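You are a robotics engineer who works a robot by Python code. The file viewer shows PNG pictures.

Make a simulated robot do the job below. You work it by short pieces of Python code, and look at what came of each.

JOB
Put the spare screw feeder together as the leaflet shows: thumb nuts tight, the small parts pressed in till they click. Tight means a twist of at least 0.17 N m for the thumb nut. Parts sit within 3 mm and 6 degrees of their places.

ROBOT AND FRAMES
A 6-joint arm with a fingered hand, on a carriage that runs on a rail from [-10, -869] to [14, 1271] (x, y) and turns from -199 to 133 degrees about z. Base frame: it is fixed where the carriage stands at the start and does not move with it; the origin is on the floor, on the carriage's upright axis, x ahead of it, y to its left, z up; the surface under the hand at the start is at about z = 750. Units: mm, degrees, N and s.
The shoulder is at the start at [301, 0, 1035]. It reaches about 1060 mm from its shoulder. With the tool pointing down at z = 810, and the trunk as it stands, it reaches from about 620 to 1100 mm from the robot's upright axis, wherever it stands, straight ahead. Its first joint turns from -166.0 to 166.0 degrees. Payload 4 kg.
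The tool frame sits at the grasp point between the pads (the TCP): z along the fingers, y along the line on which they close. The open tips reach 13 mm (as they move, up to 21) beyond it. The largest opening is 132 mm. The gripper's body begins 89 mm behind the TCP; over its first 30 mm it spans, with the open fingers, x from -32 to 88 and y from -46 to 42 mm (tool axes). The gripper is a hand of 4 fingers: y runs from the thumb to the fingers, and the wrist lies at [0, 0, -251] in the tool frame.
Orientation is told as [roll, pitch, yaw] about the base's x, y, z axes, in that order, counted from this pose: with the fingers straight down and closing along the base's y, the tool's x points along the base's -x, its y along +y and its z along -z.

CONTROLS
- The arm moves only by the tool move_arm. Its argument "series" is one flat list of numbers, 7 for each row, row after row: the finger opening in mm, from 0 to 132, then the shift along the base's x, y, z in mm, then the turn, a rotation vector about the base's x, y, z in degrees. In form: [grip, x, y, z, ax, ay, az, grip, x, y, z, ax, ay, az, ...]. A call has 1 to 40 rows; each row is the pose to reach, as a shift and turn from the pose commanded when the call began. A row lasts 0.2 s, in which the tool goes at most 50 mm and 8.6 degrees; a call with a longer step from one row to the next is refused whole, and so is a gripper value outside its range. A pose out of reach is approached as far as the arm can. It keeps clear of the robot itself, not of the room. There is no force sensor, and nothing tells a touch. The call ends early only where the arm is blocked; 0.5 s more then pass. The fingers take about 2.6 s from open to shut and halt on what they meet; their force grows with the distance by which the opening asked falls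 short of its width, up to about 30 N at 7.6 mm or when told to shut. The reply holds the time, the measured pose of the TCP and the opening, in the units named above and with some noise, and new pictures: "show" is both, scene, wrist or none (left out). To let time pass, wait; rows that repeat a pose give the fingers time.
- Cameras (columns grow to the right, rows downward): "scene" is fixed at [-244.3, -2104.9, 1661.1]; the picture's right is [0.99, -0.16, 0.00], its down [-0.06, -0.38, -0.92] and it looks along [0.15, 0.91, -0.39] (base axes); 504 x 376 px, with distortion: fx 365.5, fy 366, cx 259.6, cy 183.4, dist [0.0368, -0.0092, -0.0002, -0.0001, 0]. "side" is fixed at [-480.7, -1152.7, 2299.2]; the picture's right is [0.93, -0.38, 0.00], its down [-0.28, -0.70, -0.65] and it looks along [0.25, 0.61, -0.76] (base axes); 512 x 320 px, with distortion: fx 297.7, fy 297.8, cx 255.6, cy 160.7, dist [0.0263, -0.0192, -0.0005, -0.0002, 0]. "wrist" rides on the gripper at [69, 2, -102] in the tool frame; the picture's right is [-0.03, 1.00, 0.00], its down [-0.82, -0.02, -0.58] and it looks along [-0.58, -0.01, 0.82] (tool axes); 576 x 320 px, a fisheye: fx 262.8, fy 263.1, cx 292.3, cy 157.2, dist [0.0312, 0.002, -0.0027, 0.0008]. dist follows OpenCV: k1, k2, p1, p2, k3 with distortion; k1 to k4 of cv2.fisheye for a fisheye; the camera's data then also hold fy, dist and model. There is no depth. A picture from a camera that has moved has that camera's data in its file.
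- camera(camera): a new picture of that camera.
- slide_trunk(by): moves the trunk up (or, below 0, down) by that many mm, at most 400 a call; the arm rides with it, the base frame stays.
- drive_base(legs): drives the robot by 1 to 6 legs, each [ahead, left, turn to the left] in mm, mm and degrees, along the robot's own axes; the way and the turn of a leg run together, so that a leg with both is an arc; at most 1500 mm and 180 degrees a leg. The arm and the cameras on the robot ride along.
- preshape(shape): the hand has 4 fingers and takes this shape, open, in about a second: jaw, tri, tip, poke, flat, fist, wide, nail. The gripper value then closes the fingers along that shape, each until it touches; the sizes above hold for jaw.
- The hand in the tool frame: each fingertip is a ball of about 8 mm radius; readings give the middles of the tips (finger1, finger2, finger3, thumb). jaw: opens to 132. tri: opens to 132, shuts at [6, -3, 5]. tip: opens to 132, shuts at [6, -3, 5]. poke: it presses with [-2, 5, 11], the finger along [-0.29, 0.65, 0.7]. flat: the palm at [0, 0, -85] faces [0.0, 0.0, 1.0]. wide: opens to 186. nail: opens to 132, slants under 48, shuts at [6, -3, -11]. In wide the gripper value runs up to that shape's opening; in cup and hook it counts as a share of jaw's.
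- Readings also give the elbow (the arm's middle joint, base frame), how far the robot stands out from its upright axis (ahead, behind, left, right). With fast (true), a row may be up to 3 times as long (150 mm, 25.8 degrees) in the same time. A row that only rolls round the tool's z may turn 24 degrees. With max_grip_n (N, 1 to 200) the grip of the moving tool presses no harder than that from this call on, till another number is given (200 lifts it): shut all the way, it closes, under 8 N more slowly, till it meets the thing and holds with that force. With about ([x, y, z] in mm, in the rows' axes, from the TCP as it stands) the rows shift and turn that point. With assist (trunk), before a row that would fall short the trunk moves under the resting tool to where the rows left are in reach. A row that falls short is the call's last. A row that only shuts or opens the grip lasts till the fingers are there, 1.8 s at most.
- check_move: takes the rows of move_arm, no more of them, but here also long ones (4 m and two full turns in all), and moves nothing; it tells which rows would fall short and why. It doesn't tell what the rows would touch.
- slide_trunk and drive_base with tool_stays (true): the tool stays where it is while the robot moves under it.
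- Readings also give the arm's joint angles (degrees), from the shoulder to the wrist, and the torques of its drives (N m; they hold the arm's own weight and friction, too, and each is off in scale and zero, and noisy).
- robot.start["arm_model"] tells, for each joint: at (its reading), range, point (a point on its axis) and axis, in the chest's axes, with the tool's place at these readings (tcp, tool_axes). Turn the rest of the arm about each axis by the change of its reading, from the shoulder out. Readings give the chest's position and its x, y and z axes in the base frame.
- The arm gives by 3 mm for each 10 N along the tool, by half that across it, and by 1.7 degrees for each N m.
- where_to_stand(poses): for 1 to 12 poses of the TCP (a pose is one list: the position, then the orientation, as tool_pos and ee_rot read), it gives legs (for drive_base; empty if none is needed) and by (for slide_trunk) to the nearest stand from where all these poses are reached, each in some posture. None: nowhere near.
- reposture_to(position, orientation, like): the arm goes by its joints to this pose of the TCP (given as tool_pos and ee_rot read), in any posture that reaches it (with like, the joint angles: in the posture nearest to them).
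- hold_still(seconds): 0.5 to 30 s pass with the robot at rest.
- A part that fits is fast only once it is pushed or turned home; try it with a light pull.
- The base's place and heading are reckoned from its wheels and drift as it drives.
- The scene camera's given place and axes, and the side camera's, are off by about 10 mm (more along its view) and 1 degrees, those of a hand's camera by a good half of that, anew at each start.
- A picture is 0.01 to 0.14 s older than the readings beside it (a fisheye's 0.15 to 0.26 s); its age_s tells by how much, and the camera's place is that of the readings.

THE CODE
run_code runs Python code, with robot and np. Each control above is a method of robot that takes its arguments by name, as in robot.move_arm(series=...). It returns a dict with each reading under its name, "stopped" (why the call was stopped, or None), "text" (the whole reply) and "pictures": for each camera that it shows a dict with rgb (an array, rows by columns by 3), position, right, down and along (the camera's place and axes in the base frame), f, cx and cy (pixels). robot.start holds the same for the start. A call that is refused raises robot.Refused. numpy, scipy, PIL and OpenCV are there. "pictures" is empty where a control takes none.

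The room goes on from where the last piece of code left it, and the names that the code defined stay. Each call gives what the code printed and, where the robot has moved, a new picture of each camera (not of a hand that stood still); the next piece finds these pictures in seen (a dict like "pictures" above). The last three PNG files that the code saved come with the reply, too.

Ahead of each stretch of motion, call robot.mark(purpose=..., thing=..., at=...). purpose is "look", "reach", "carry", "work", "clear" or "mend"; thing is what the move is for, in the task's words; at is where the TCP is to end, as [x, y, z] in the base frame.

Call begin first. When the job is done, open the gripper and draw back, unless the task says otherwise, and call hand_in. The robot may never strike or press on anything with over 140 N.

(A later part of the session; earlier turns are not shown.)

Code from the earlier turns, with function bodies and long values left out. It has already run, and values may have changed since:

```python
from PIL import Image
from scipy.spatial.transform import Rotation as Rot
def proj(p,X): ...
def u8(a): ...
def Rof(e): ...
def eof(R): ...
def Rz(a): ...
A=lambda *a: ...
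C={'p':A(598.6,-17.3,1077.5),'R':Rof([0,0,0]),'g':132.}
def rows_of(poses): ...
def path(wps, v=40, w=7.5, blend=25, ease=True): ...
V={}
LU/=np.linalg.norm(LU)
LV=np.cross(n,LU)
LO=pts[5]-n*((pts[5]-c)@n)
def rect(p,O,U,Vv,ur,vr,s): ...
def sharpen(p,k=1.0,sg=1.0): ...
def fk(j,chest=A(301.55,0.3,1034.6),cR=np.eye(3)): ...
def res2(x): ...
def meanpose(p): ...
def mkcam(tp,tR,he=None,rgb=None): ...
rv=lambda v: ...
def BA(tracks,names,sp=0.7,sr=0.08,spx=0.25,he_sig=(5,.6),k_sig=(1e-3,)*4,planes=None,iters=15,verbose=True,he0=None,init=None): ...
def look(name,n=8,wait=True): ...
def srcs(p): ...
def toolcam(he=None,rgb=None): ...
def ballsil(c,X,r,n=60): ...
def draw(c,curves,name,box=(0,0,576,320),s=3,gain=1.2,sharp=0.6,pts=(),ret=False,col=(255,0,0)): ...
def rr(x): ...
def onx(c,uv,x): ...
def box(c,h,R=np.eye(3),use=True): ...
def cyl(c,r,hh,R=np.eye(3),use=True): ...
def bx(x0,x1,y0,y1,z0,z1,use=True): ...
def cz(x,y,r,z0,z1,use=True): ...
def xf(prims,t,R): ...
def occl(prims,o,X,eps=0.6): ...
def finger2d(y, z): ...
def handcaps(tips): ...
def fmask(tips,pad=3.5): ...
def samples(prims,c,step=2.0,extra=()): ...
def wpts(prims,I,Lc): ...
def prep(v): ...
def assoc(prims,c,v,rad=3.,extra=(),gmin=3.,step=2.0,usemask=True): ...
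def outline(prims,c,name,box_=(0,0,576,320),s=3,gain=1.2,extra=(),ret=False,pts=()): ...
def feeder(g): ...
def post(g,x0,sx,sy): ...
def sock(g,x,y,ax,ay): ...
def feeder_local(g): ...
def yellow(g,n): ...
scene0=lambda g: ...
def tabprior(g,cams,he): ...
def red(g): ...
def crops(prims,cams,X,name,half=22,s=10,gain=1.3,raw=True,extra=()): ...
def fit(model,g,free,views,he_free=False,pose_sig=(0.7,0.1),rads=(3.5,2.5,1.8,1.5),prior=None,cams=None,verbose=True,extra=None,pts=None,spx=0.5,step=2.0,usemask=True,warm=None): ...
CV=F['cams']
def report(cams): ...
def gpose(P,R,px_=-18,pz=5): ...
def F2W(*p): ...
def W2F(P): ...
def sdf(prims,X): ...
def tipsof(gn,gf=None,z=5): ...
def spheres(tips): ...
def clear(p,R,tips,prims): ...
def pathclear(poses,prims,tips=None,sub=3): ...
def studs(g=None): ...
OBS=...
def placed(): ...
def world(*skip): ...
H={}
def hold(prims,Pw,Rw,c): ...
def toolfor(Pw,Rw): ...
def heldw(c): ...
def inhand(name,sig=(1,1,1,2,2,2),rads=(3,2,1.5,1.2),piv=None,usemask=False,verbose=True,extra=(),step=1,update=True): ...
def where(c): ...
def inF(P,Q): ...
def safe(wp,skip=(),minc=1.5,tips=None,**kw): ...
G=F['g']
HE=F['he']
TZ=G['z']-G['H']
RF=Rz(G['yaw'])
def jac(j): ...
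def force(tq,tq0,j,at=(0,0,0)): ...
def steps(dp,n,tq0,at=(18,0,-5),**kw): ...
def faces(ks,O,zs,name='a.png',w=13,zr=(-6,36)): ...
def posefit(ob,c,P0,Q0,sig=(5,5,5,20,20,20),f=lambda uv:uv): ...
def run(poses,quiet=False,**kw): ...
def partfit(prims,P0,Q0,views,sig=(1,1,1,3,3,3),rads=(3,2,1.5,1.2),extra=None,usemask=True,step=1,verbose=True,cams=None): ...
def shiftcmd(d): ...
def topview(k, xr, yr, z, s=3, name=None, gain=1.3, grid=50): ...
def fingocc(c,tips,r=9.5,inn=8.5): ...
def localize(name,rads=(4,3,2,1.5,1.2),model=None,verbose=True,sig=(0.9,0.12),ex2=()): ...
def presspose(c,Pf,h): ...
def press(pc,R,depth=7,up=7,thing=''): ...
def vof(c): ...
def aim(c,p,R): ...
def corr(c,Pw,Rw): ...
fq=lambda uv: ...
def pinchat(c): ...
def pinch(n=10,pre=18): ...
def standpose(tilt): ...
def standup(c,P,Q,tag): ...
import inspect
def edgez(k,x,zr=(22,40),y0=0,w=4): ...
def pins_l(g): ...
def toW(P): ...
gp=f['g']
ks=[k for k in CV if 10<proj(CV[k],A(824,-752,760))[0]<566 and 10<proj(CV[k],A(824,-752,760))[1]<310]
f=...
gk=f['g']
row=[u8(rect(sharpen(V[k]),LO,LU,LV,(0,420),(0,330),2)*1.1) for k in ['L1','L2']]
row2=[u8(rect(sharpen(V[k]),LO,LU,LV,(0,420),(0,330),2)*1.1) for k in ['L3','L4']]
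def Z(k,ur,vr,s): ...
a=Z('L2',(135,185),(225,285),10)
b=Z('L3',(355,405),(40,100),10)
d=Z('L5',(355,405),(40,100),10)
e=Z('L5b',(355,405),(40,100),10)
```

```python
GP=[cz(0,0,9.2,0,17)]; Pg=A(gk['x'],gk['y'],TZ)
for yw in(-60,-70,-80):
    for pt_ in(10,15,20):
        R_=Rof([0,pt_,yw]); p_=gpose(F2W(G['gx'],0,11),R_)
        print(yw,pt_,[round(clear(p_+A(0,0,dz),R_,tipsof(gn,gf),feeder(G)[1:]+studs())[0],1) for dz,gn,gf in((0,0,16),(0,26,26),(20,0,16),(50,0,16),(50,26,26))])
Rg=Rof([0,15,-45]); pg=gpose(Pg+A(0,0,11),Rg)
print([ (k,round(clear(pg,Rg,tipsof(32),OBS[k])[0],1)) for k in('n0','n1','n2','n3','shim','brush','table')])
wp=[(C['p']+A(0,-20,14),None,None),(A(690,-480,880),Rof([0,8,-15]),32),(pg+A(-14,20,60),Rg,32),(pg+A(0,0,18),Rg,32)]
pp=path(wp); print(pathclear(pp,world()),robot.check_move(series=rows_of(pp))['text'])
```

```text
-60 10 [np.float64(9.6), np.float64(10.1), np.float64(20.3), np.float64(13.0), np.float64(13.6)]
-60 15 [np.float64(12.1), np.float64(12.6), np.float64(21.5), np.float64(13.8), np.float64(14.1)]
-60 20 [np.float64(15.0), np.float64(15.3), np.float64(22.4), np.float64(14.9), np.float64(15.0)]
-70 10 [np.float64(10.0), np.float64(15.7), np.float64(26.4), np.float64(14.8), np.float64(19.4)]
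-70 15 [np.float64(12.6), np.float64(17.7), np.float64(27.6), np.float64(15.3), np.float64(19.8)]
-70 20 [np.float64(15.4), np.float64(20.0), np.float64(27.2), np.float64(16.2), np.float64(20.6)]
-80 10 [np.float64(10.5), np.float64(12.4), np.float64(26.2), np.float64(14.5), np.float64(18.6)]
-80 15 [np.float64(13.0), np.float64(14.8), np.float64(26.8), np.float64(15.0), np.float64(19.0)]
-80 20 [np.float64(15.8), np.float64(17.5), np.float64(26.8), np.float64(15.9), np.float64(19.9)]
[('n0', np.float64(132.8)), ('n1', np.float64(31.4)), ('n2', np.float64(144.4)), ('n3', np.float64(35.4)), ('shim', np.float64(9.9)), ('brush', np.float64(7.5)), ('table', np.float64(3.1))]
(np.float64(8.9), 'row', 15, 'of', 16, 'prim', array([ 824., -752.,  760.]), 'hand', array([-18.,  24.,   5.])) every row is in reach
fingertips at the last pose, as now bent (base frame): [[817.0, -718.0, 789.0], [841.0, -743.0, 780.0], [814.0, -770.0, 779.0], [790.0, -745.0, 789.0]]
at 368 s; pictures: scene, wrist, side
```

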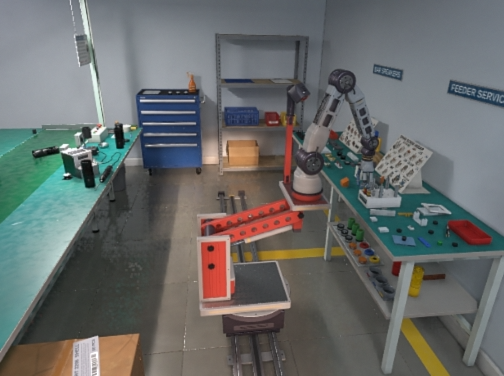

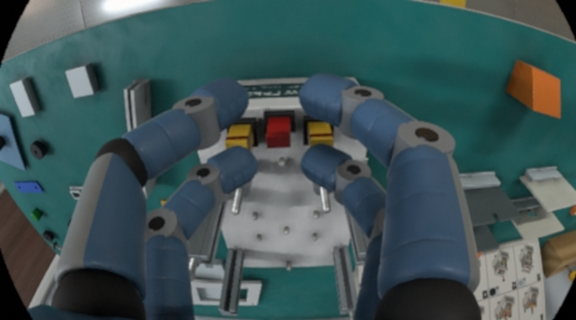

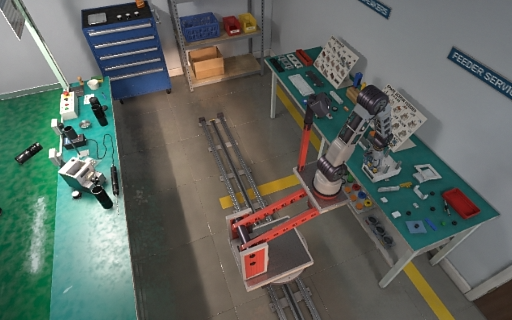

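```python
Rg=Rof([0,10,-50]); pg=gpose(Pg+A(0,0,11),Rg)
robot.mark(purpose='reach',thing='green knob',at=list(pg))
safe([(C['p']+A(0,-20,14),None,None),(A(690,-480,880),Rof([0,5,-15]),32),(pg+A(-14,20,65),Rg,32),(pg+A(0,0,30),Rg,32)],quiet=True)
v=look('Ga'); c=mkcam(*meanpose(v),HE,v['rgb']); CV['Ga']=c
f=fit(lambda g:[cz(g['x'],g['y'],g['r'],TZ,TZ+g['h'])],gk,list(gk),['Ga'],cams=CV,rads=(8,6,4,3,2,1.5),step=1,usemask=False,prior=dict(x=5,y=5,r=1,h=1)); g1=f['g']
outline(feeder(G)+[cz(g1['x'],g1['y'],g1['r'],TZ,TZ+g1['h'])],c,'a.png',(0,0,576,320),3,1.3); print(pinchat(c))
```

```text
clear (np.float64(15.7), 'row', 3, 'of', 15, 'prim', array([ 714., -355.,  889.]), 'hand', array([-18.,  41., -24.]))
x=827.44(0.25) y=-756.57(0.37) r=9.01(0.13) h=16.98(0.90)
   Ga 73 med 0.27 
[ 827.52 -757.46  791.61]
at 371 s; pictures: scene, wrist, side, a.png
```

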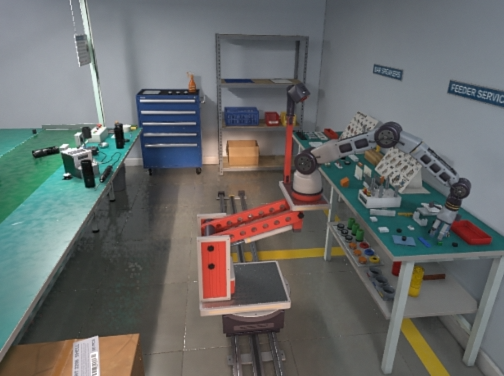

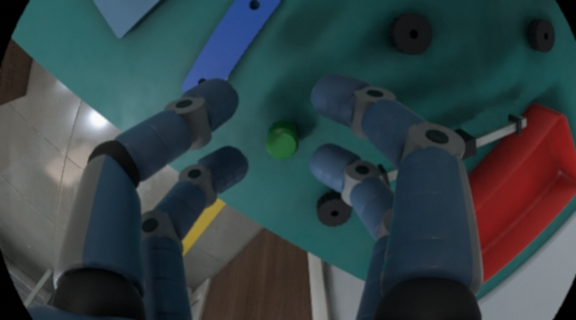

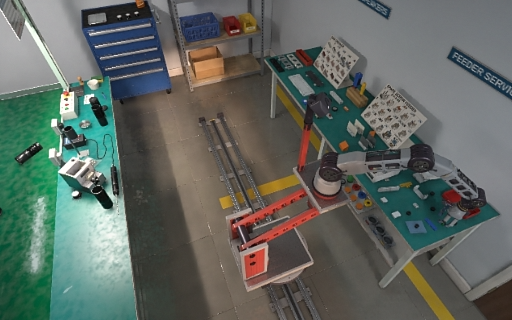

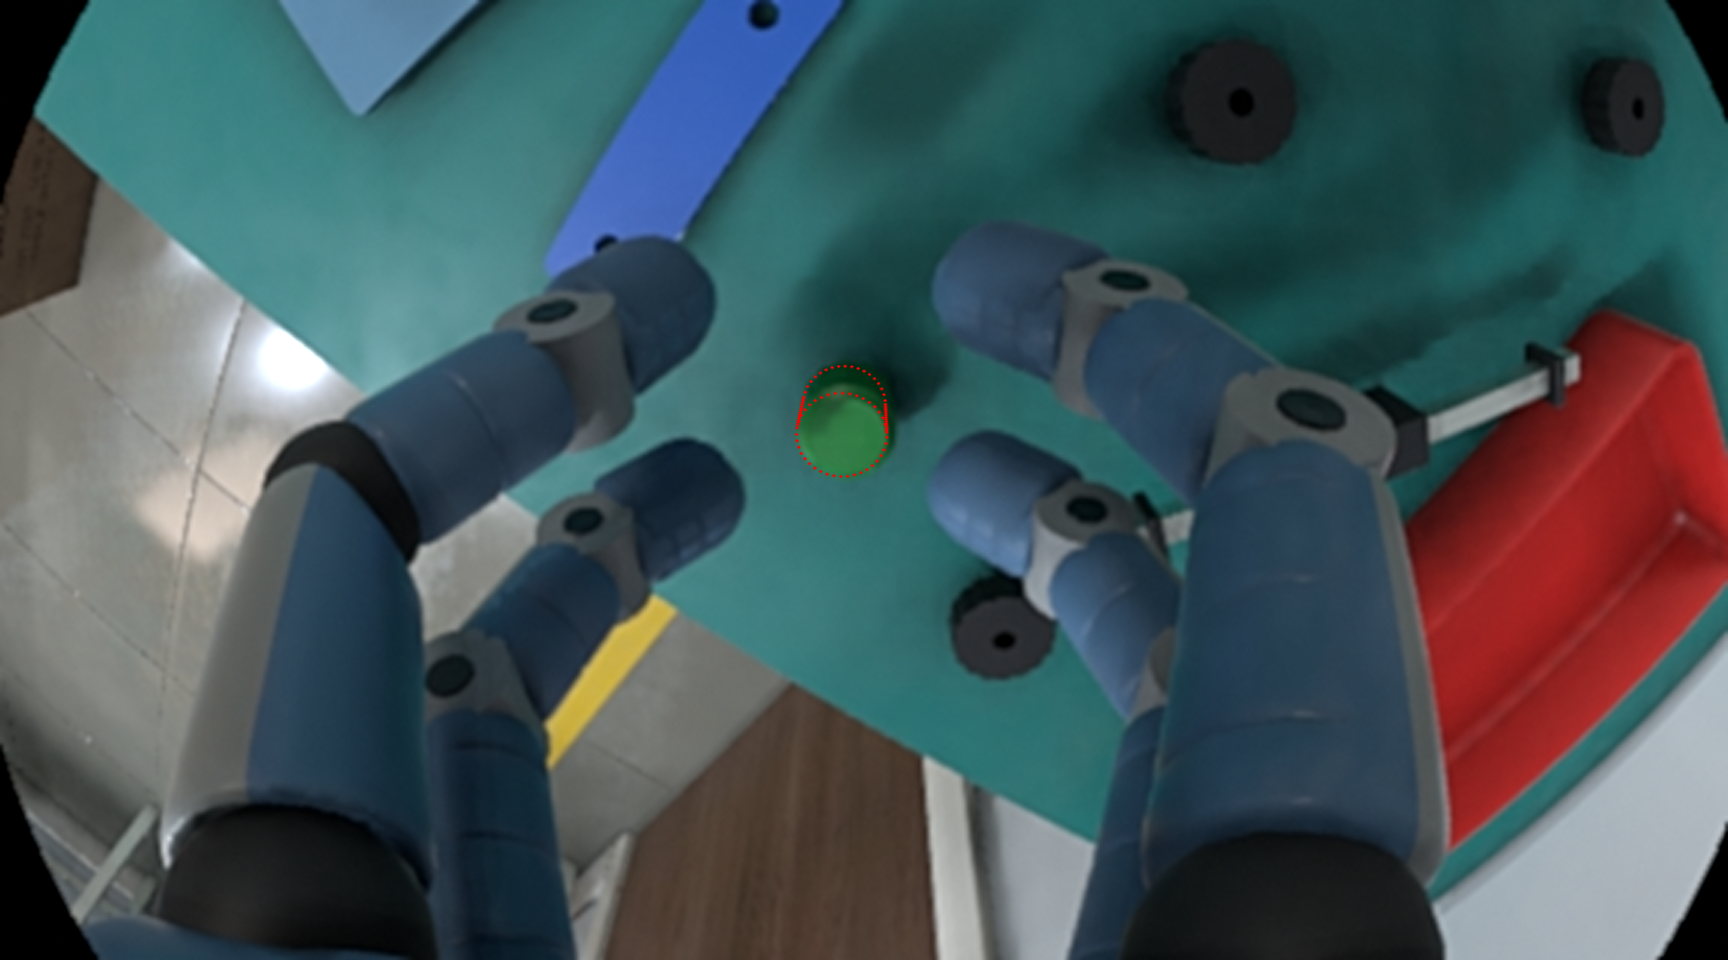

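```python
def plain(name):
    v=look(name); c=mkcam(*meanpose(v),HE,v['rgb']); CV[name]=c; return v,c
Pg=A(g1['x'],g1['y'],TZ); d=Pg+A(0,0,11.3)-pinchat(c)
safe([(C['p']+d*A(1,1,.5),None,30),(C['p']+d,None,27)],skip=('green',),quiet=True,v=20)
v,c=plain('Gb')
f=fit(lambda g:[cz(g['x'],g['y'],g['r'],TZ,TZ+g['h'])],g1,list(gk),['Ga','Gb'],cams=CV,rads=(3,2,1.5),step=1,usemask=False,prior=dict(x=5,y=5,r=1,h=2),extra=lambda k:fingocc(CV[k],V[k]['tips'])); g2=f['g']
f=fit(lambda g:[cz(g['x'],g['y'],g['r'],TZ,TZ+g['h'])],g2,list(gk),['Gb'],cams=CV,rads=(2,1.5),step=1,usemask=False,prior=dict(x=5,y=5,r=1,h=2),extra=lambda k:fingocc(CV[k],V[k]['tips'])); g3=f['g']
outline([cz(g3['x'],g3['y'],g3['r'],TZ,TZ+g3['h'])],c,'a.png',(220,110,340,210),8,1.5); print((A(g3['x'],g3['y'],TZ)-c['tp'])@c['tR'],pinchat(c)-A(g3['x'],g3['y'],TZ))
```

```text
clear (np.float64(2.9), 'row', 3, 'of', 4, 'prim', array([930.,   0., 725.]), 'hand', array([-18.,  22.,   5.]))
x=826.86(0.25) y=-756.31(0.41) r=8.78(0.13) h=18.69(0.97)
   Ga 74 med 0.54 
   Gb 58 med 0.54 
x=826.57(0.44) y=-756.37(0.72) r=8.87(0.17) h=18.89(1.51)
   Gb 58 med 0.36 
[-19.55  -0.39  15.8 ] [ 0.5  -0.03 10.91]
at 373 s; pictures: scene, wrist, side, a.png
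```

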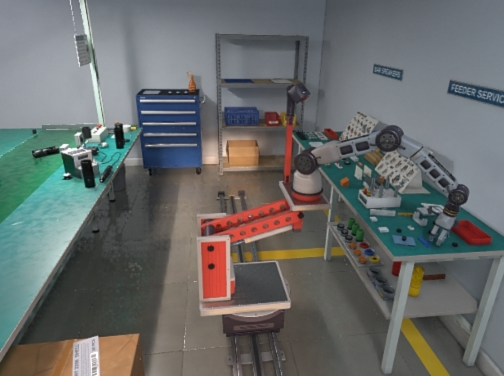

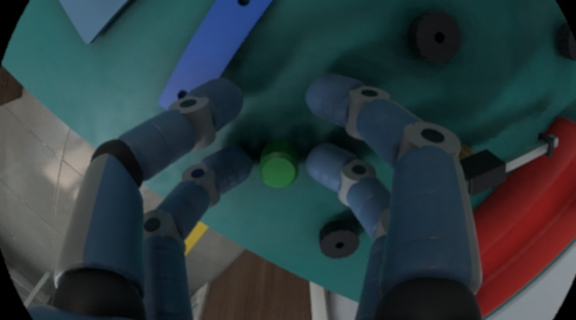

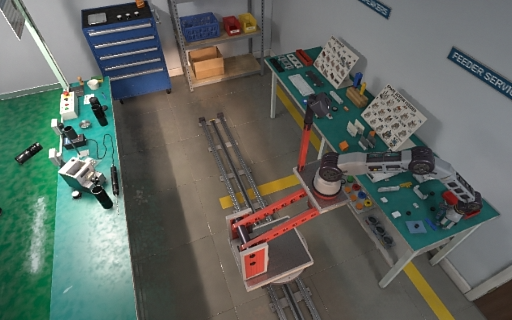

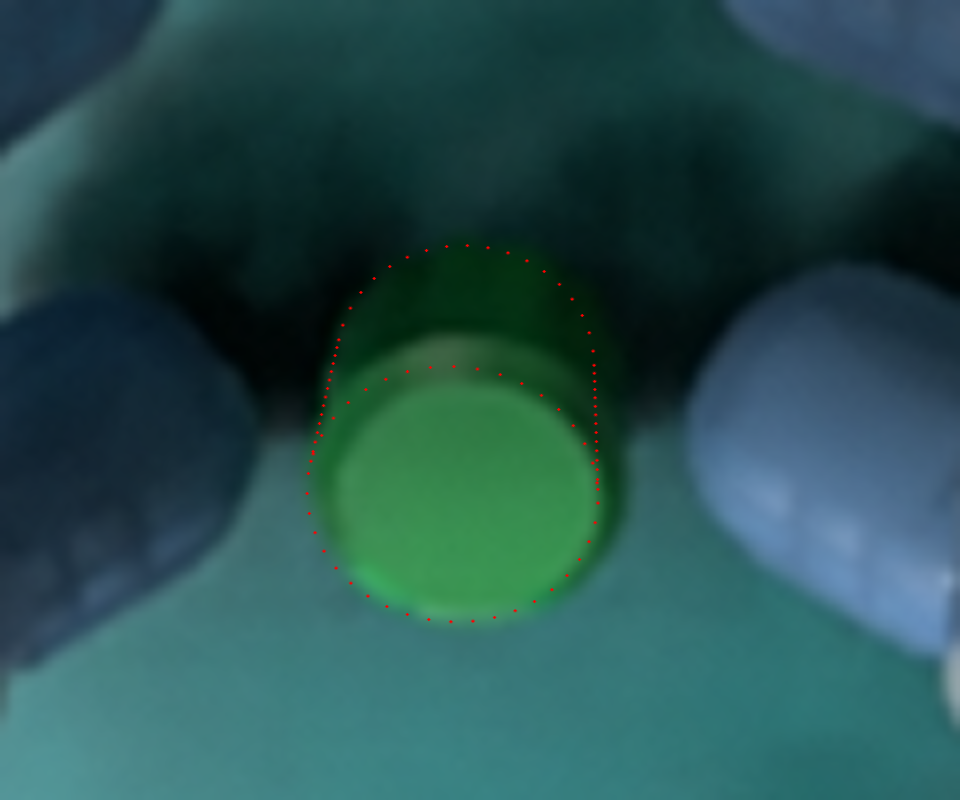

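```python
gm=lambda g:[cz(g['x'],g['y'],g['r'],TZ,TZ+g['h']),cz(g['x'],g['y'],g['r2'],TZ+g['h'],TZ+g['h2'],'top')]
g4=dict(x=827.3,y=-755.8,r=10,h=15.5,r2=8,h2=18)
f=fit(gm,g4,list(g4),['Gb'],cams=CV,rads=(2,1.5,1.2),step=1,usemask=False,prior=dict(x=5,y=5,r=1,h=2,r2=1,h2=2),extra=lambda k:fingocc(CV[k],V[k]['tips'])); g4=f['g']
f=fit(gm,g4,list(g4),['Gb','Ga','A2','Rv','Yg'],cams={'Gb':CV['Gb']},pose_sig=(1,.15),rads=(2,1.5,1.2),step=1,usemask=False,prior=dict(x=5,y=5,r=1,h=2,r2=1,h2=2)); g4=f['g']
outline(gm(g4),c,'a.png',(220,110,340,210),8,1.8); print((A(g4['x'],g4['y'],TZ)-c['tp'])@c['tR'],(pinchat(c)-A(g4['x'],g4['y'],TZ))@Rz(-50))
```

```text
x=827.71(0.36) y=-756.33(0.55) r=10.07(0.15) h=15.82(1.20) r2=8.06(0.15) h2=17.85(1.19)
   Gb 98 med 0.17 
x=827.73(0.18) y=-756.40(0.27) r=9.99(0.09) h=15.74(0.56) r2=8.08(0.11) h2=17.61(0.55)
   Gb 98 med 0.24 
   Ga 94 med 0.19 [-0.44 -0.48  0.14 -0.    0.01 -0.  ]
   A2 42 med 0.39 [ 0.23  0.22 -0.19  0.04  0.    0.06]
   Rv 41 med 0.32 [ 0.07  0.16 -0.21  0.04  0.01  0.03]
   Yg 40 med 0.32 [ 0.1   0.18 -0.22  0.04  0.01  0.03]
[-20.3    0.48  15.67] [-0.43 -0.51 10.91]
at 373 s; pictures: a.png
```

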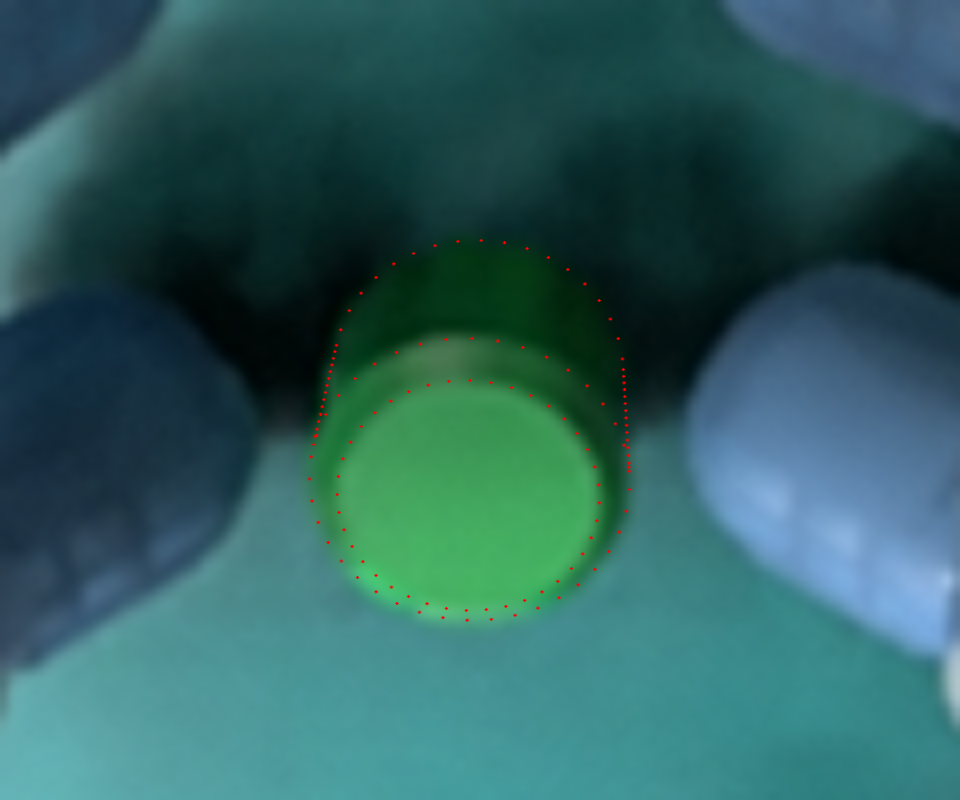

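```python
GP=[cz(0,0,10,0,15.9),cz(0,0,8.07,15.9,17.8,'top')]; Pg=A(g4['x'],g4['y'],TZ); OBS.pop('green')
run([(C['p'],C['R'],23),(C['p'],C['R'],8)],quiet=True,max_grip_n=10)
v,c=plain('Gc'); hold(GP,Pg+A(0,0,.6),np.eye(3),c)
P1,Q1=inhand('Gc',sig=(.8,1,.5,2,2,.01),piv=(-18,0,4),extra=fingocc(c,v['tips'])); print(P1-Pg,Rot.from_matrix(Q1).as_euler('xyz',degrees=True),(pinchat(c)-P1)@Rz(-50),v['tips'])
outline(heldw(c),c,'a.png',(220,110,340,210),8,1.8)
Qg=Rz(-12); pt,Rt=toolfor(F2W(G['gx'],0,17),Qg); print(pt,eof(Rt))
wp=[(C['p']+A(0,0,30),None,None),(A(820,-600,900),None,None),(pt+A(6,-100,100),Rt,None),(pt+A(6,-10,95),Rt,None),(pt+A(3,0,40),Rt,None),(pt,Rt,None)]
pp=path(wp); print(pathclear(pp,world(),v['tips']),robot.check_move(series=rows_of(pp))['text'])
```

```text
tx=-0.18(0.40) ty=0.56(0.30) tz=-0.06(0.44) ax=0.18(1.67) ay=-0.24(1.33) az=0.00(0.01)
   Gc 37 med 0.16 
[0.55 0.15 0.63] [-0.3  -0.01  0.03] [-0.67 -1.03 10.28] [[18.7, 4.4, 0.9], [-18.2, 15.6, 4.5], [-17.1, -14.6, 5.2], [17.6, -7.3, 1.0]]
[ 818.38 -283.87  845.47] [  0.33  10.16 -62.26]
(np.float64(5.9), 'row', 0, 'of', 18, 'prim', array([930.,   0., 725.]), 'hand', array([-18., -15.,   5.])) every row is in reach
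fingertips at the last pose, as now bent (base frame): [[815.0, -265.0, 848.0], [841.0, -291.0, 838.0], [814.0, -305.0, 838.0], [805.0, -270.0, 847.0]]
at 375 s; pictures: scene, wrist, side, a.png
```

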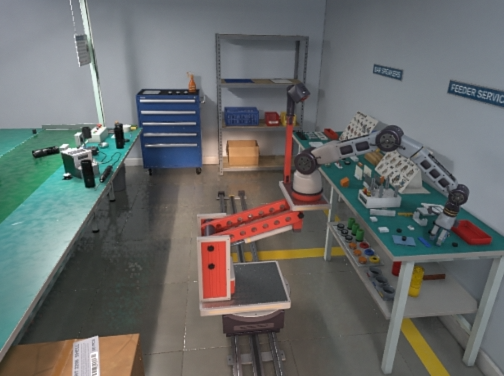

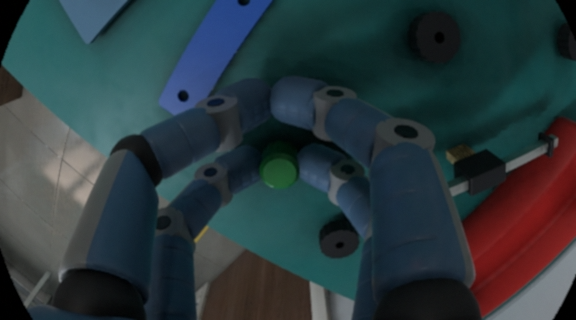

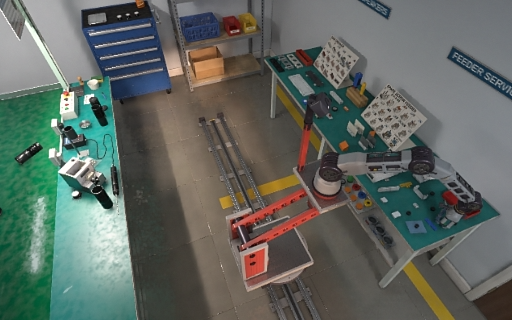

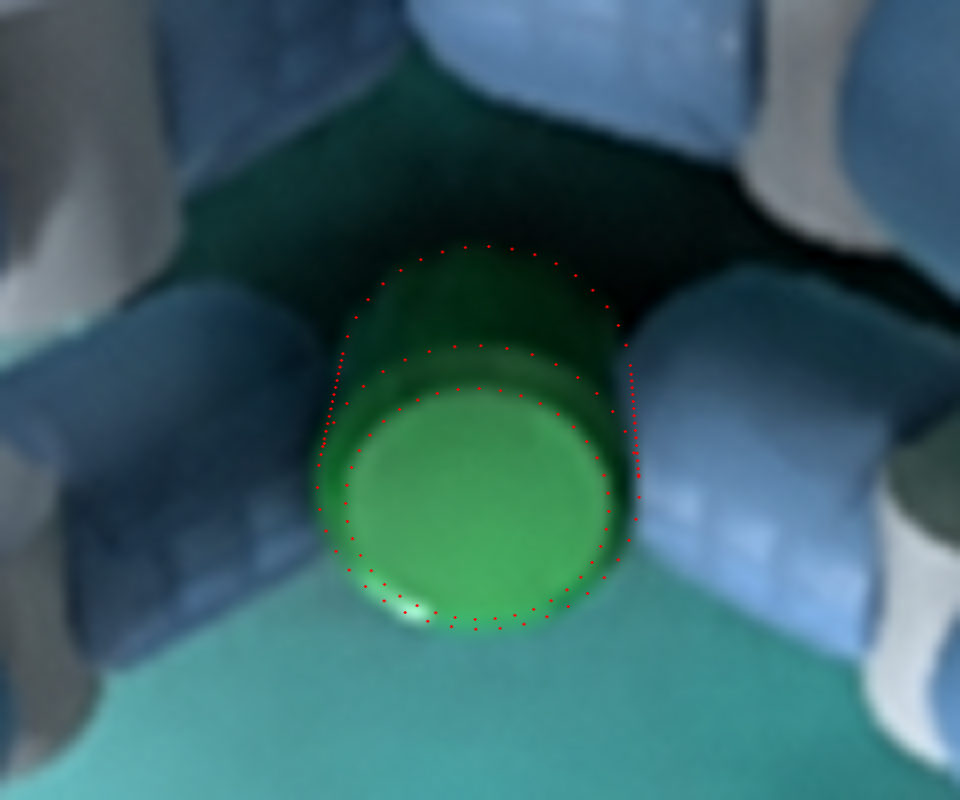

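```python
robot.mark(purpose='carry',thing='green knob',at=list(pt-A(0,0,17)))
tp_=v['tips']
safe([(C['p']+A(0,0,30),None,None),(A(820,-600,900),None,None),(pt+A(6,-100,100),Rt,None),(pt+A(6,-10,92),Rt,None),(pt+A(0,0,32),Rt,None)],tips=tp_,quiet=True)
v=look('Gd'); c=localize('Gd'); P1,Q1=inhand('Gd',sig=(.5,.5,.3,1.5,1.5,.01),piv=(-18,0,4),extra=fingocc(c,v['tips'])); print(inF(P1,Q1))
outline(feeder(G)+heldw(c)+toW(pins_l(G))+placed(),c,'a.png',(0,0,576,320),3,1.3)
```

```text
clear (np.float64(5.9), 'row', 0, 'of', 17, 'prim', array([930.,   0., 725.]), 'hand', array([-18., -15.,   5.]))
 part clear by row [37, 37, 45, 67, 87, 87, 95, 103, 111, 119, 123, 113, 109, 76, 52, 46, 45]
Gd tool-cmd [ 0.75  1.   -0.85] [-0.03 -0.18 -0.51] tool-mean [ 0.05 -0.64 -0.14] [-0.01 -0.01 -0.08]
tx=-0.25(0.22) ty=0.07(0.20) tz=-0.05(0.27) ax=0.01(1.06) ay=-0.29(0.72) az=0.00(0.01)
   Gd 47 med 0.15 
(array([184.01,   0.68,  48.2 ]), array([ -0.22,  -0.36, -11.69]))
at 380 s; pictures: scene, wrist, side, a.png
```

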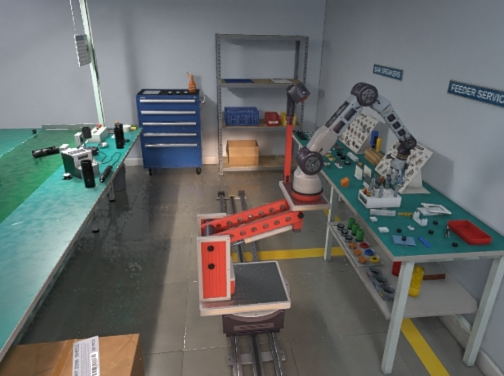

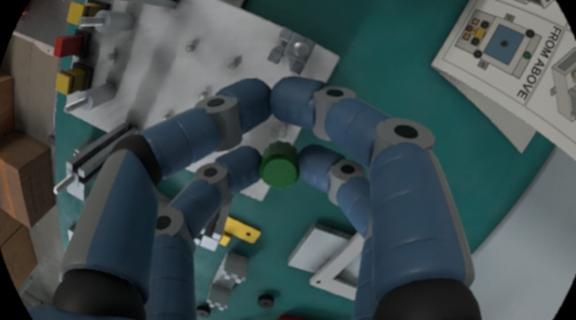

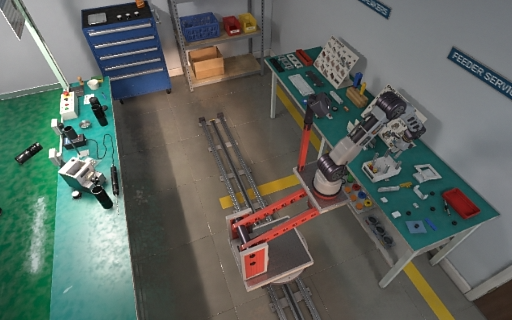

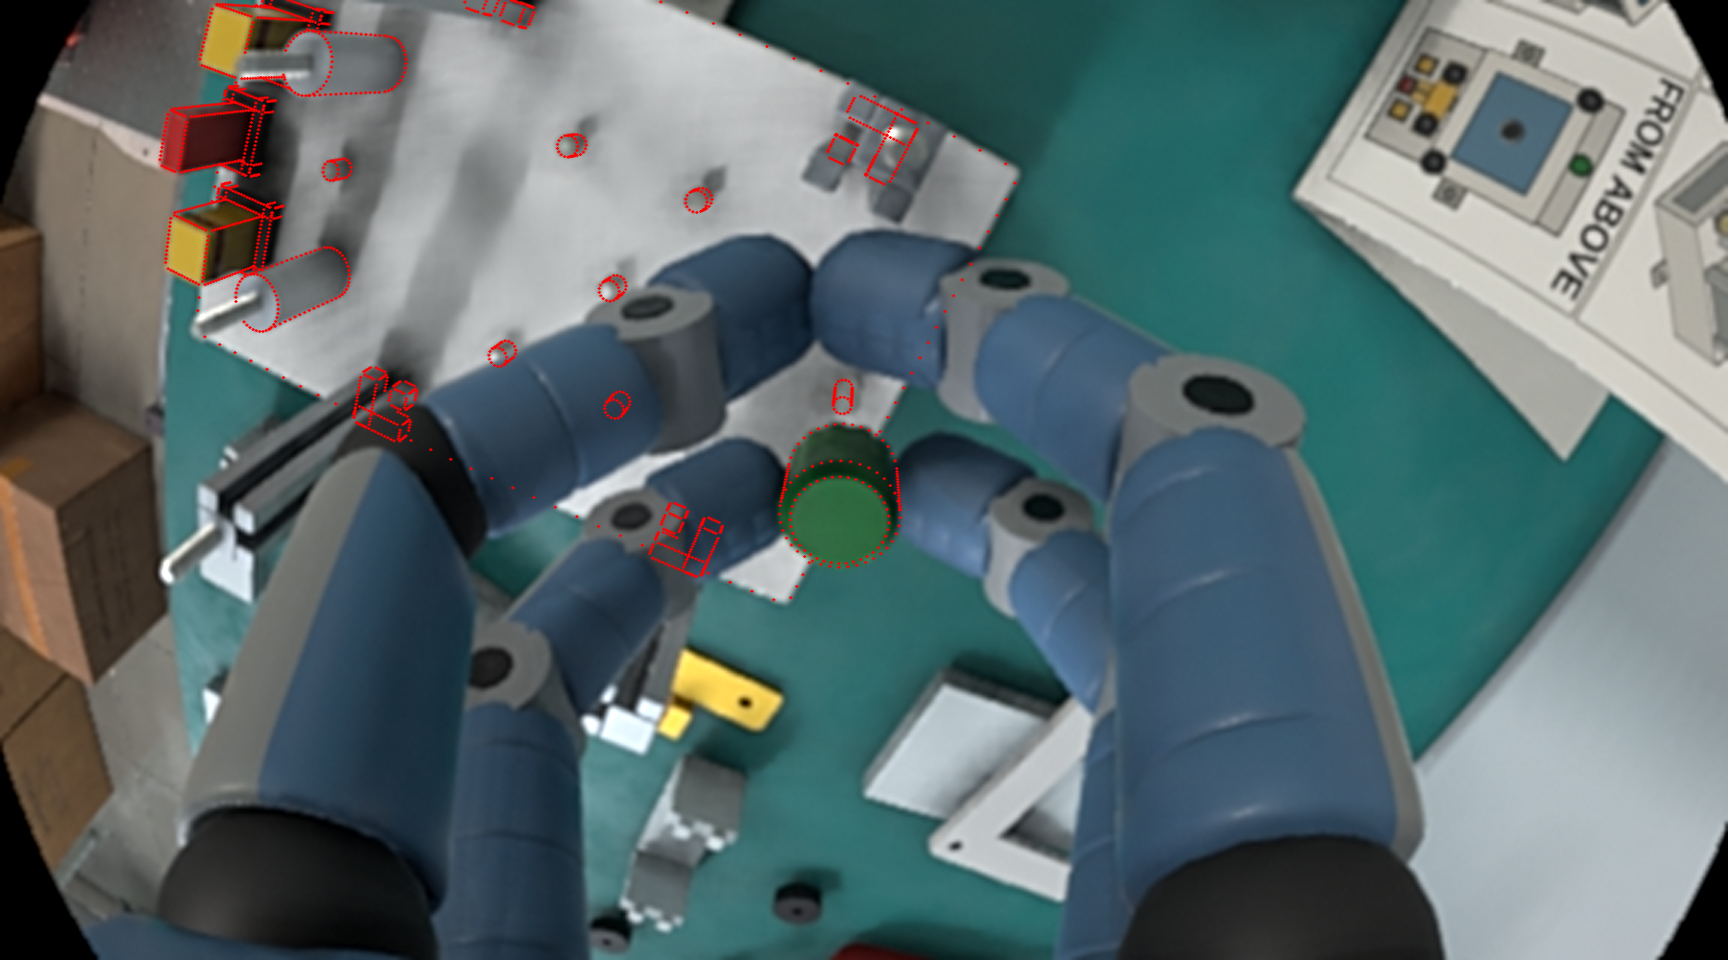

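```python
G['ph']=70.118; PINS=toW(pins_l(gp))
c=localize('Gd'); P1,Q1=where(c); print(inF(P1,Q1))
print('now',clear(C['p'],C['R'],v['tips'],feeder(G)+studs()))
for yw in(-62,-70,-76):
    R_=Rz(yw+62.26)@Rt; p_=F2W(G['gx'],0,0)-R_@H['t']
    print(yw,[round(clear(p_+A(0,0,dz),R_,t_,feeder(G)[1:]+studs())[0],1) for dz,t_ in((0,v['tips']),(0,tipsof(26)),(15,v['tips']),(30,v['tips']),(30,tipsof(26)),(50,tipsof(26)))])
f=fit(lambda g:toW(pins_l(g)),gp,list(gp),['A3','Rv','Yg','Yr','Yl','Rq','Rn','Rt','A2','Gd'],cams=CV,rads=(1.5,1.2),extra=lambda k:feeder(G)+(placed() if k[0]=='R' else [])+(heldw(c) if k=='Gd' else []),step=1,usemask=True)
crops(PINS,[c],F2W(G['gx'],0,6),'a.png',half=16,s=14,gain=1.5)
```

```text
Gd tool-cmd [ 0.64  0.96 -1.05] [-0.03 -0.17 -0.52] tool-mean [-0.06 -0.69 -0.34] [-0.    0.01 -0.09]
(array([183.9 ,   0.64,  48.  ]), array([ -0.22,  -0.35, -11.7 ]))
now (np.float64(5.029861086174707), np.int64(27), array([18.  , 11.12, -1.79]))
-62 [np.float64(4.5), np.float64(5.8), np.float64(4.5), np.float64(4.5), np.float64(5.8), np.float64(5.8)]
-70 [np.float64(5.4), np.float64(11.2), np.float64(5.4), np.float64(5.4), np.float64(11.2), np.float64(11.2)]
-76 [np.float64(6.0), np.float64(10.6), np.float64(6.0), np.float64(6.0), np.float64(10.6), np.float64(10.6)]
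r1=43.31(0.18) r2=123.58(0.18) gx=183.38(0.25) w1=102.30(0.12) w2=134.43(0.13) wy=27.02(0.06) pr=2.43(0.04) ph=5.70(0.12) gr=1.93(0.12) gh=11.43(0.36)
   A3 91 med 0.36 
   Rv 151 med 0.29 
   Yg 93 med 0.38 
   Yr 115 med 0.32 
   Yl 114 med 0.29 
   Rq 140 med 0.33 
   Rn 70 med 0.37 
   Rt 148 med 0.34 
   A2 168 med 0.23 
   Gd 97 med 0.4
at 380 s; pictures: a.png
```

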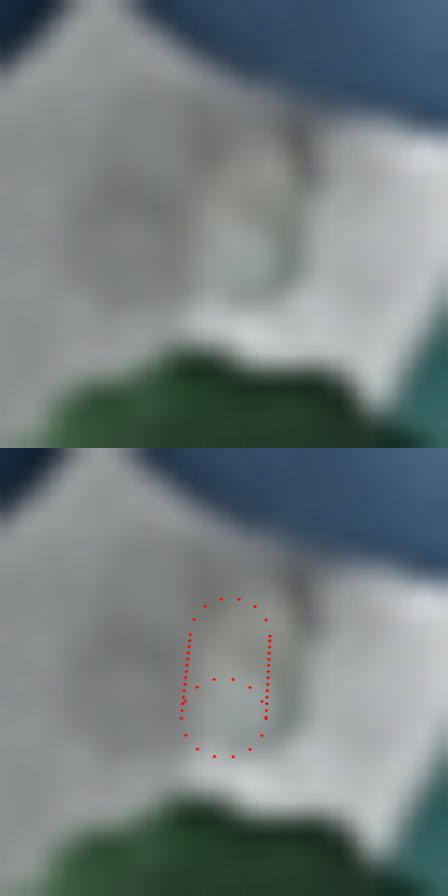

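```python
g_=dict(gx=184.3,gy=0,gh=11.5)
f=fit(lambda g:toW([cz(g['gx'],g['gy'],2.4,0,g['gh'])]),g_,list(g_),['Rv','Yg','Yr','Yl','Rq','Rt','A2','Gd'],cams=CV,rads=(1.2,1.),extra=lambda k:feeder(G)+(heldw(c) if k=='Gd' else []),step=1,usemask=False)
gp['gx']=G['gx']=184.2; gp['gr']=2.4; PINS=toW(pins_l(gp))
crops(PINS,[CV[k] for k in['Gd','Rv','A2','Yl']],F2W(G['gx'],0,6),'a.png',half=12,s=16,gain=1.4)
```

```text
gx=184.18(0.24) gy=0.06(0.17) gh=11.90(0.36)
   Rv 22 med 0.52 
   Yg 20 med 0.23 
   Yr 22 med 0.31 
   Yl 22 med 0.41 
   Rq 20 med 0.35 
   Rt 21 med 0.35 
   A2 19 med 0.7 
   Gd 32 med 0.32
at 380 s; pictures: a.png
```

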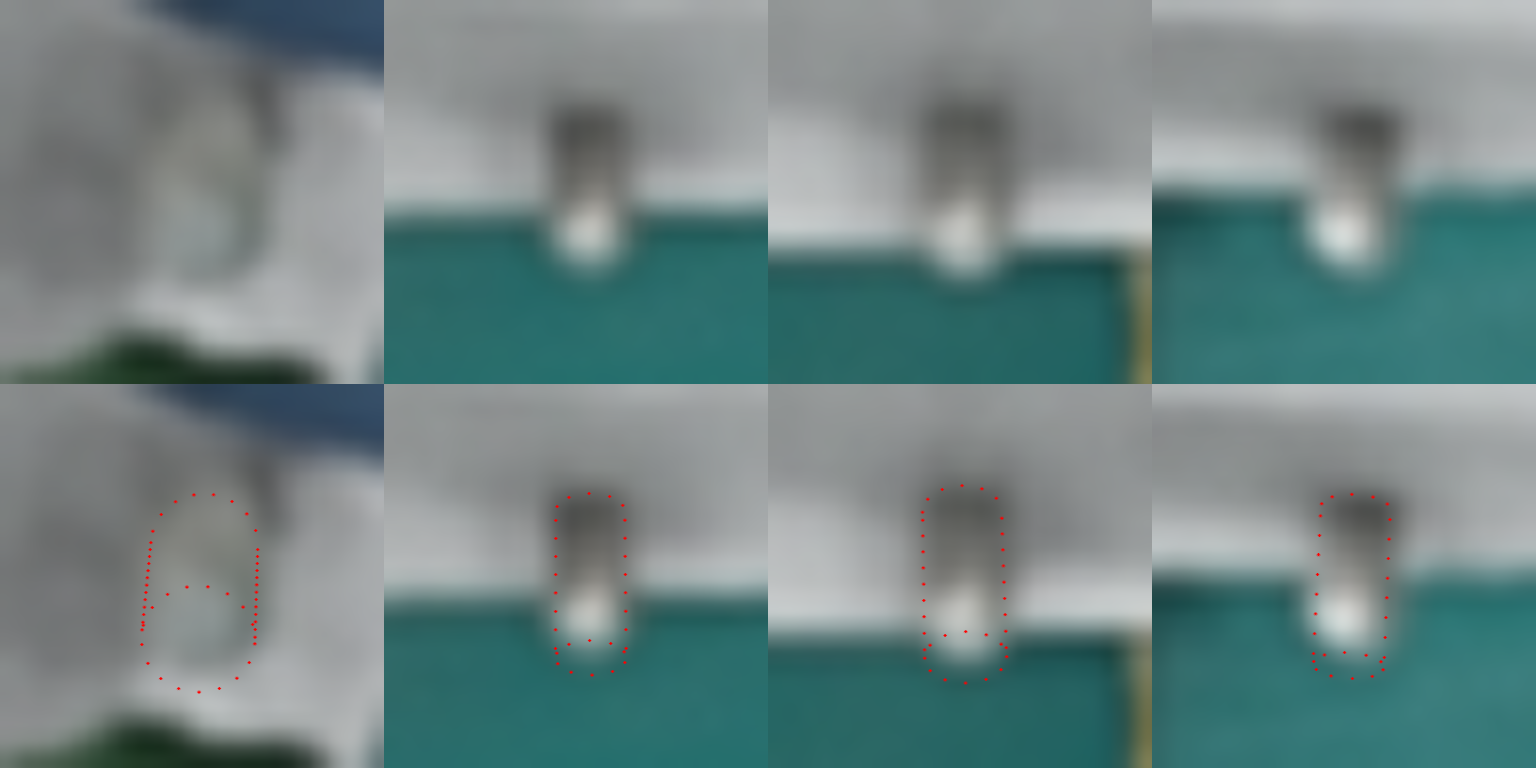

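```python
def tgt(c,Pw,Rw,k=.5,off=A(.6,.4,.2)):
    # command for the held part to be at Pw,Rw: blend the last view's landing error with the usual one
    p,R=toolfor(Pw,Rw); v=vof(c); return p-(k*(c['tp']-v['cp'])+(1-k)*off),R@c['tR'].T@v['cR']
Qg=Rz(-20); p,Rc=tgt(c,F2W(G['gx'],0,15.5),Qg)
safe([(p,Rc,None)],tips=v['tips'],quiet=True,v=20,max_grip_n=200)
v=look('Ge'); c=localize('Ge'); P1,Q1=inhand('Ge',sig=(.5,.5,.3,1.5,1.5,.01),piv=(-18,0,4),extra=fingocc(c,v['tips'])); f=inF(P1,Q1); print(f,v['tips']); TQ=v['tq']
e=A(G['gx'],0)-f[0][:2]
if abs(e).max()<1.8:
    d=A(*(e*.7),0); run([(C['p']+d+A(0,0,-1.5),C['R'],C['g']),(C['p']+d+A(0,0,12-f[0][2]),C['R'],C['g']),(C['p']+d+A(0,0,9-f[0][2]),C['R'],C['g'])],quiet=True)
    v=look('Gf'); c=localize('Gf'); P1,Q1=inhand('Gf',sig=(.5,.5,.5,2,2,.01),piv=(-18,0,4),extra=fingocc(c,v['tips']),update=False); print(inF(P1,Q1),force(v['tq'],TQ,v['j'],(18,0,-15)))
outline(feeder(G)+heldw(c),c,'a.png',(200,90,380,220),7,1.5)
```

```text
clear (np.float64(4.9), 'row', 0, 'of', 4, 'prim', array([ 813., -243.,  845.]), 'hand', array([18., 11., -2.]))
 part clear by row [36, 32, 20, 16]
Ge tool-cmd [0.48 0.95 0.58] [-0.07 -0.15 -0.39] tool-mean [-0.11 -0.46 -0.32] [-0.11 -0.   -0.07]
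tx=-0.32(0.23) ty=-0.24(0.21) tz=-0.09(0.27) ax=-0.35(1.14) ay=0.24(0.79) az=0.00(0.01)
   Ge 44 med 0.14 
(array([184.03,  -0.04,  16.54]), array([  0.37,  -0.11, -19.1 ])) [[18.7, 4.4, 0.9], [-17.8, 14.5, 5.1], [-17.1, -14.6, 5.2], [18.0, -5.8, 1.6]]
Gf tool-cmd [0.39 0.94 0.32] [-0.11 -0.15 -0.38] tool-mean [-0.33  0.09 -0.49] [-0.07 -0.   -0.05]
tx=-0.04(0.30) ty=-0.02(0.24) tz=-0.03(0.38) ax=-0.14(1.44) ay=0.22(0.89) az=-0.00(0.01)
   Gf 44 med 0.15 
(array([184.06,  -0.05,   8.76]), array([  0.6 ,  -0.09, -19.12])) [-0.05 -0.17  0.  ]
at 383 s; pictures: scene, wrist, side, a.png
```

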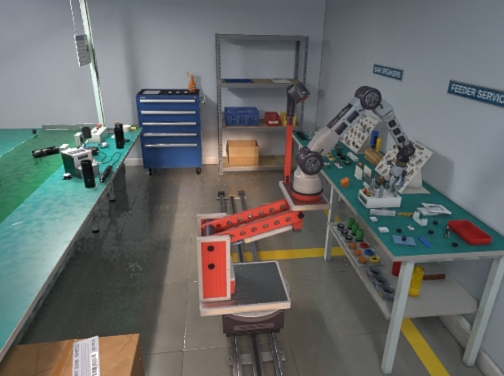

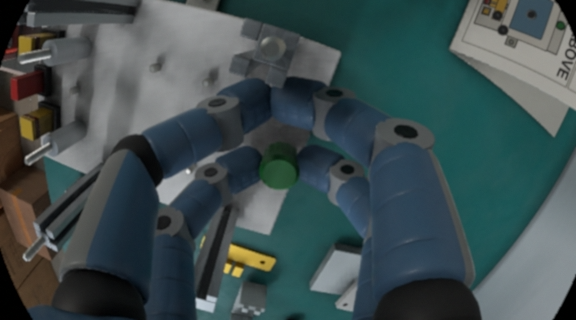

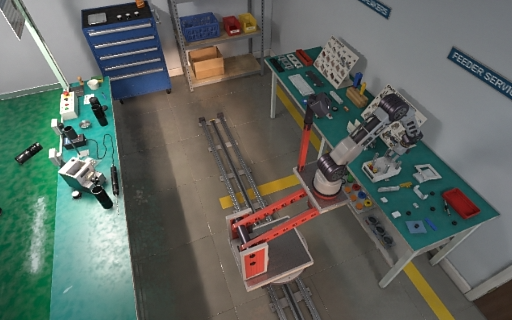

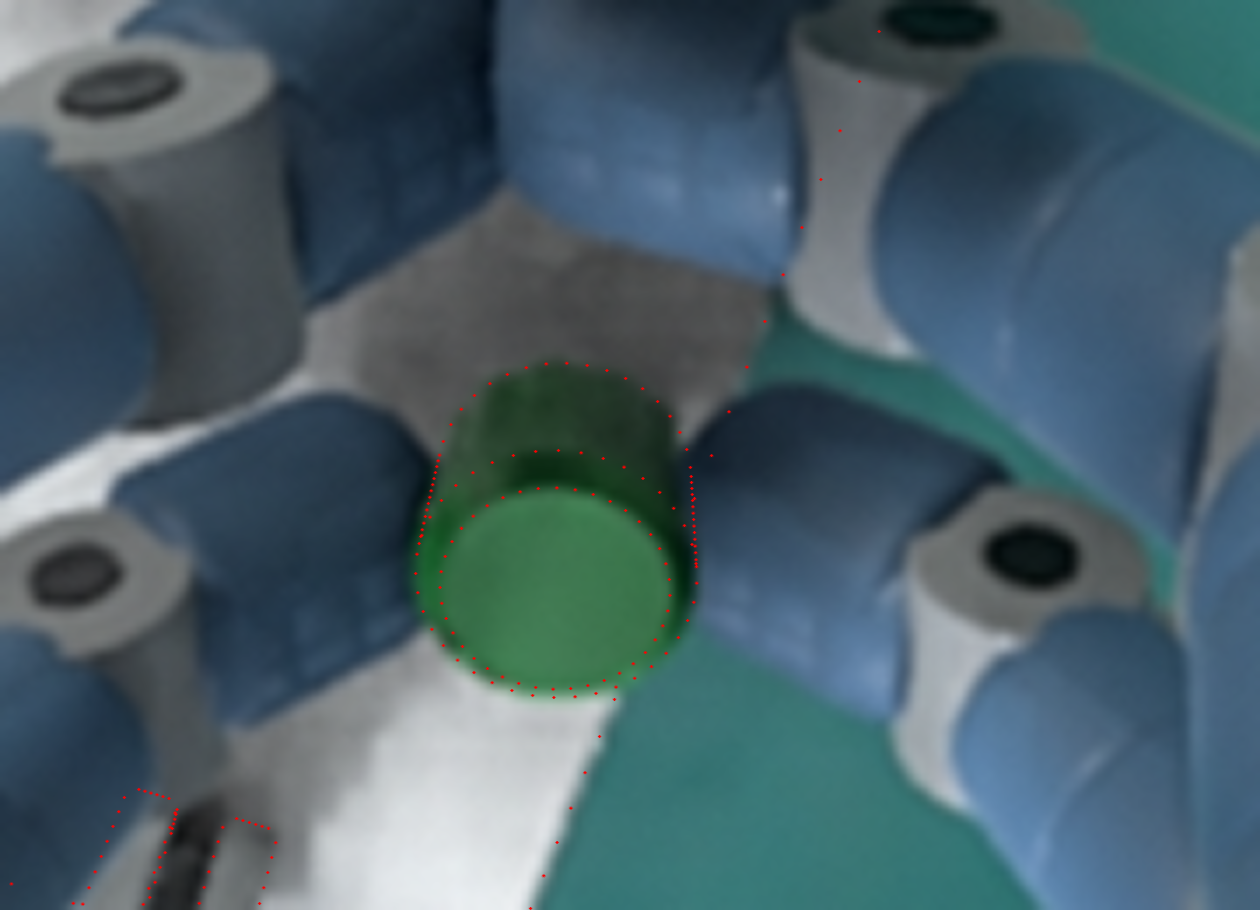

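```python
p0=C['p'].copy(); Rc=C['R']; z0=8.8; g_=C['g']
robot.mark(purpose='work',thing='green knob',at=list(p0-A(0,0,z0+7)))
r=run([(p0+A(0,0,z-z0),Rc,g_) for z in(5,2,-1,-4,-7)],quiet=True); print(A(r['tool_pos'])-C['p'],force(r['joint torques'],TQ,r['joint angles'],(18,0,-15)),r['fingertips'])
r=run([(p0+A(0,0,-1.5-z0),Rc,g_)],quiet=True); print(A(r['tool_pos'])-C['p'],force(r['joint torques'],TQ,r['joint angles'],(18,0,-15)))
robot.mark(purpose='clear',thing='green knob',at=list(p0+A(0,0,6)))
run([(C['p'],Rc,27)],quiet=True); H.clear()
run([(p0+A(0,0,z-z0),Rc,27) for z in(4,12,19)],quiet=True)
v=look('Gg'); c=localize('Gg'); TQ0=v['tq']
P,Q=partfit(GP,F2W(G['gx'],0,1),RF,['Gg'],(.15,.15,3,.3,.3,.01),usemask=False,extra=fingocc(c,v['tips'])); print(inF(P,Q))
outline(feeder(G)+xf(GP,P,Q),c,'a.png',(200,90,380,220),7,1.5)
```

```text
[0.64 1.54 6.27] [-2.7   0.92 11.53] [[18.7, 4.4, 0.9], [-18.2, 15.3, 4.2], [-17.9, -13.0, 3.7], [18.0, -5.8, 1.6]]
[0.74 1.34 1.07] [ 0.4  -0.25  1.07]
Gg tool-cmd [ 0.65  1.63 -0.25] [-0.09 -0.17 -0.39] tool-mean [-0.3   0.02 -0.14] [-0.11 -0.01 -0.03]
tx=0.09(0.10) ty=-0.02(0.14) tz=-0.81(0.45) ax=0.01(0.28) ay=0.06(0.27) az=0.00(0.01)
   Gg 109 med 0.28 
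(array([184.29,  -0.02,   0.19]), array([0.01, 0.06, 0.  ]))
at 388 s; pictures: scene, wrist, side, a.png
```

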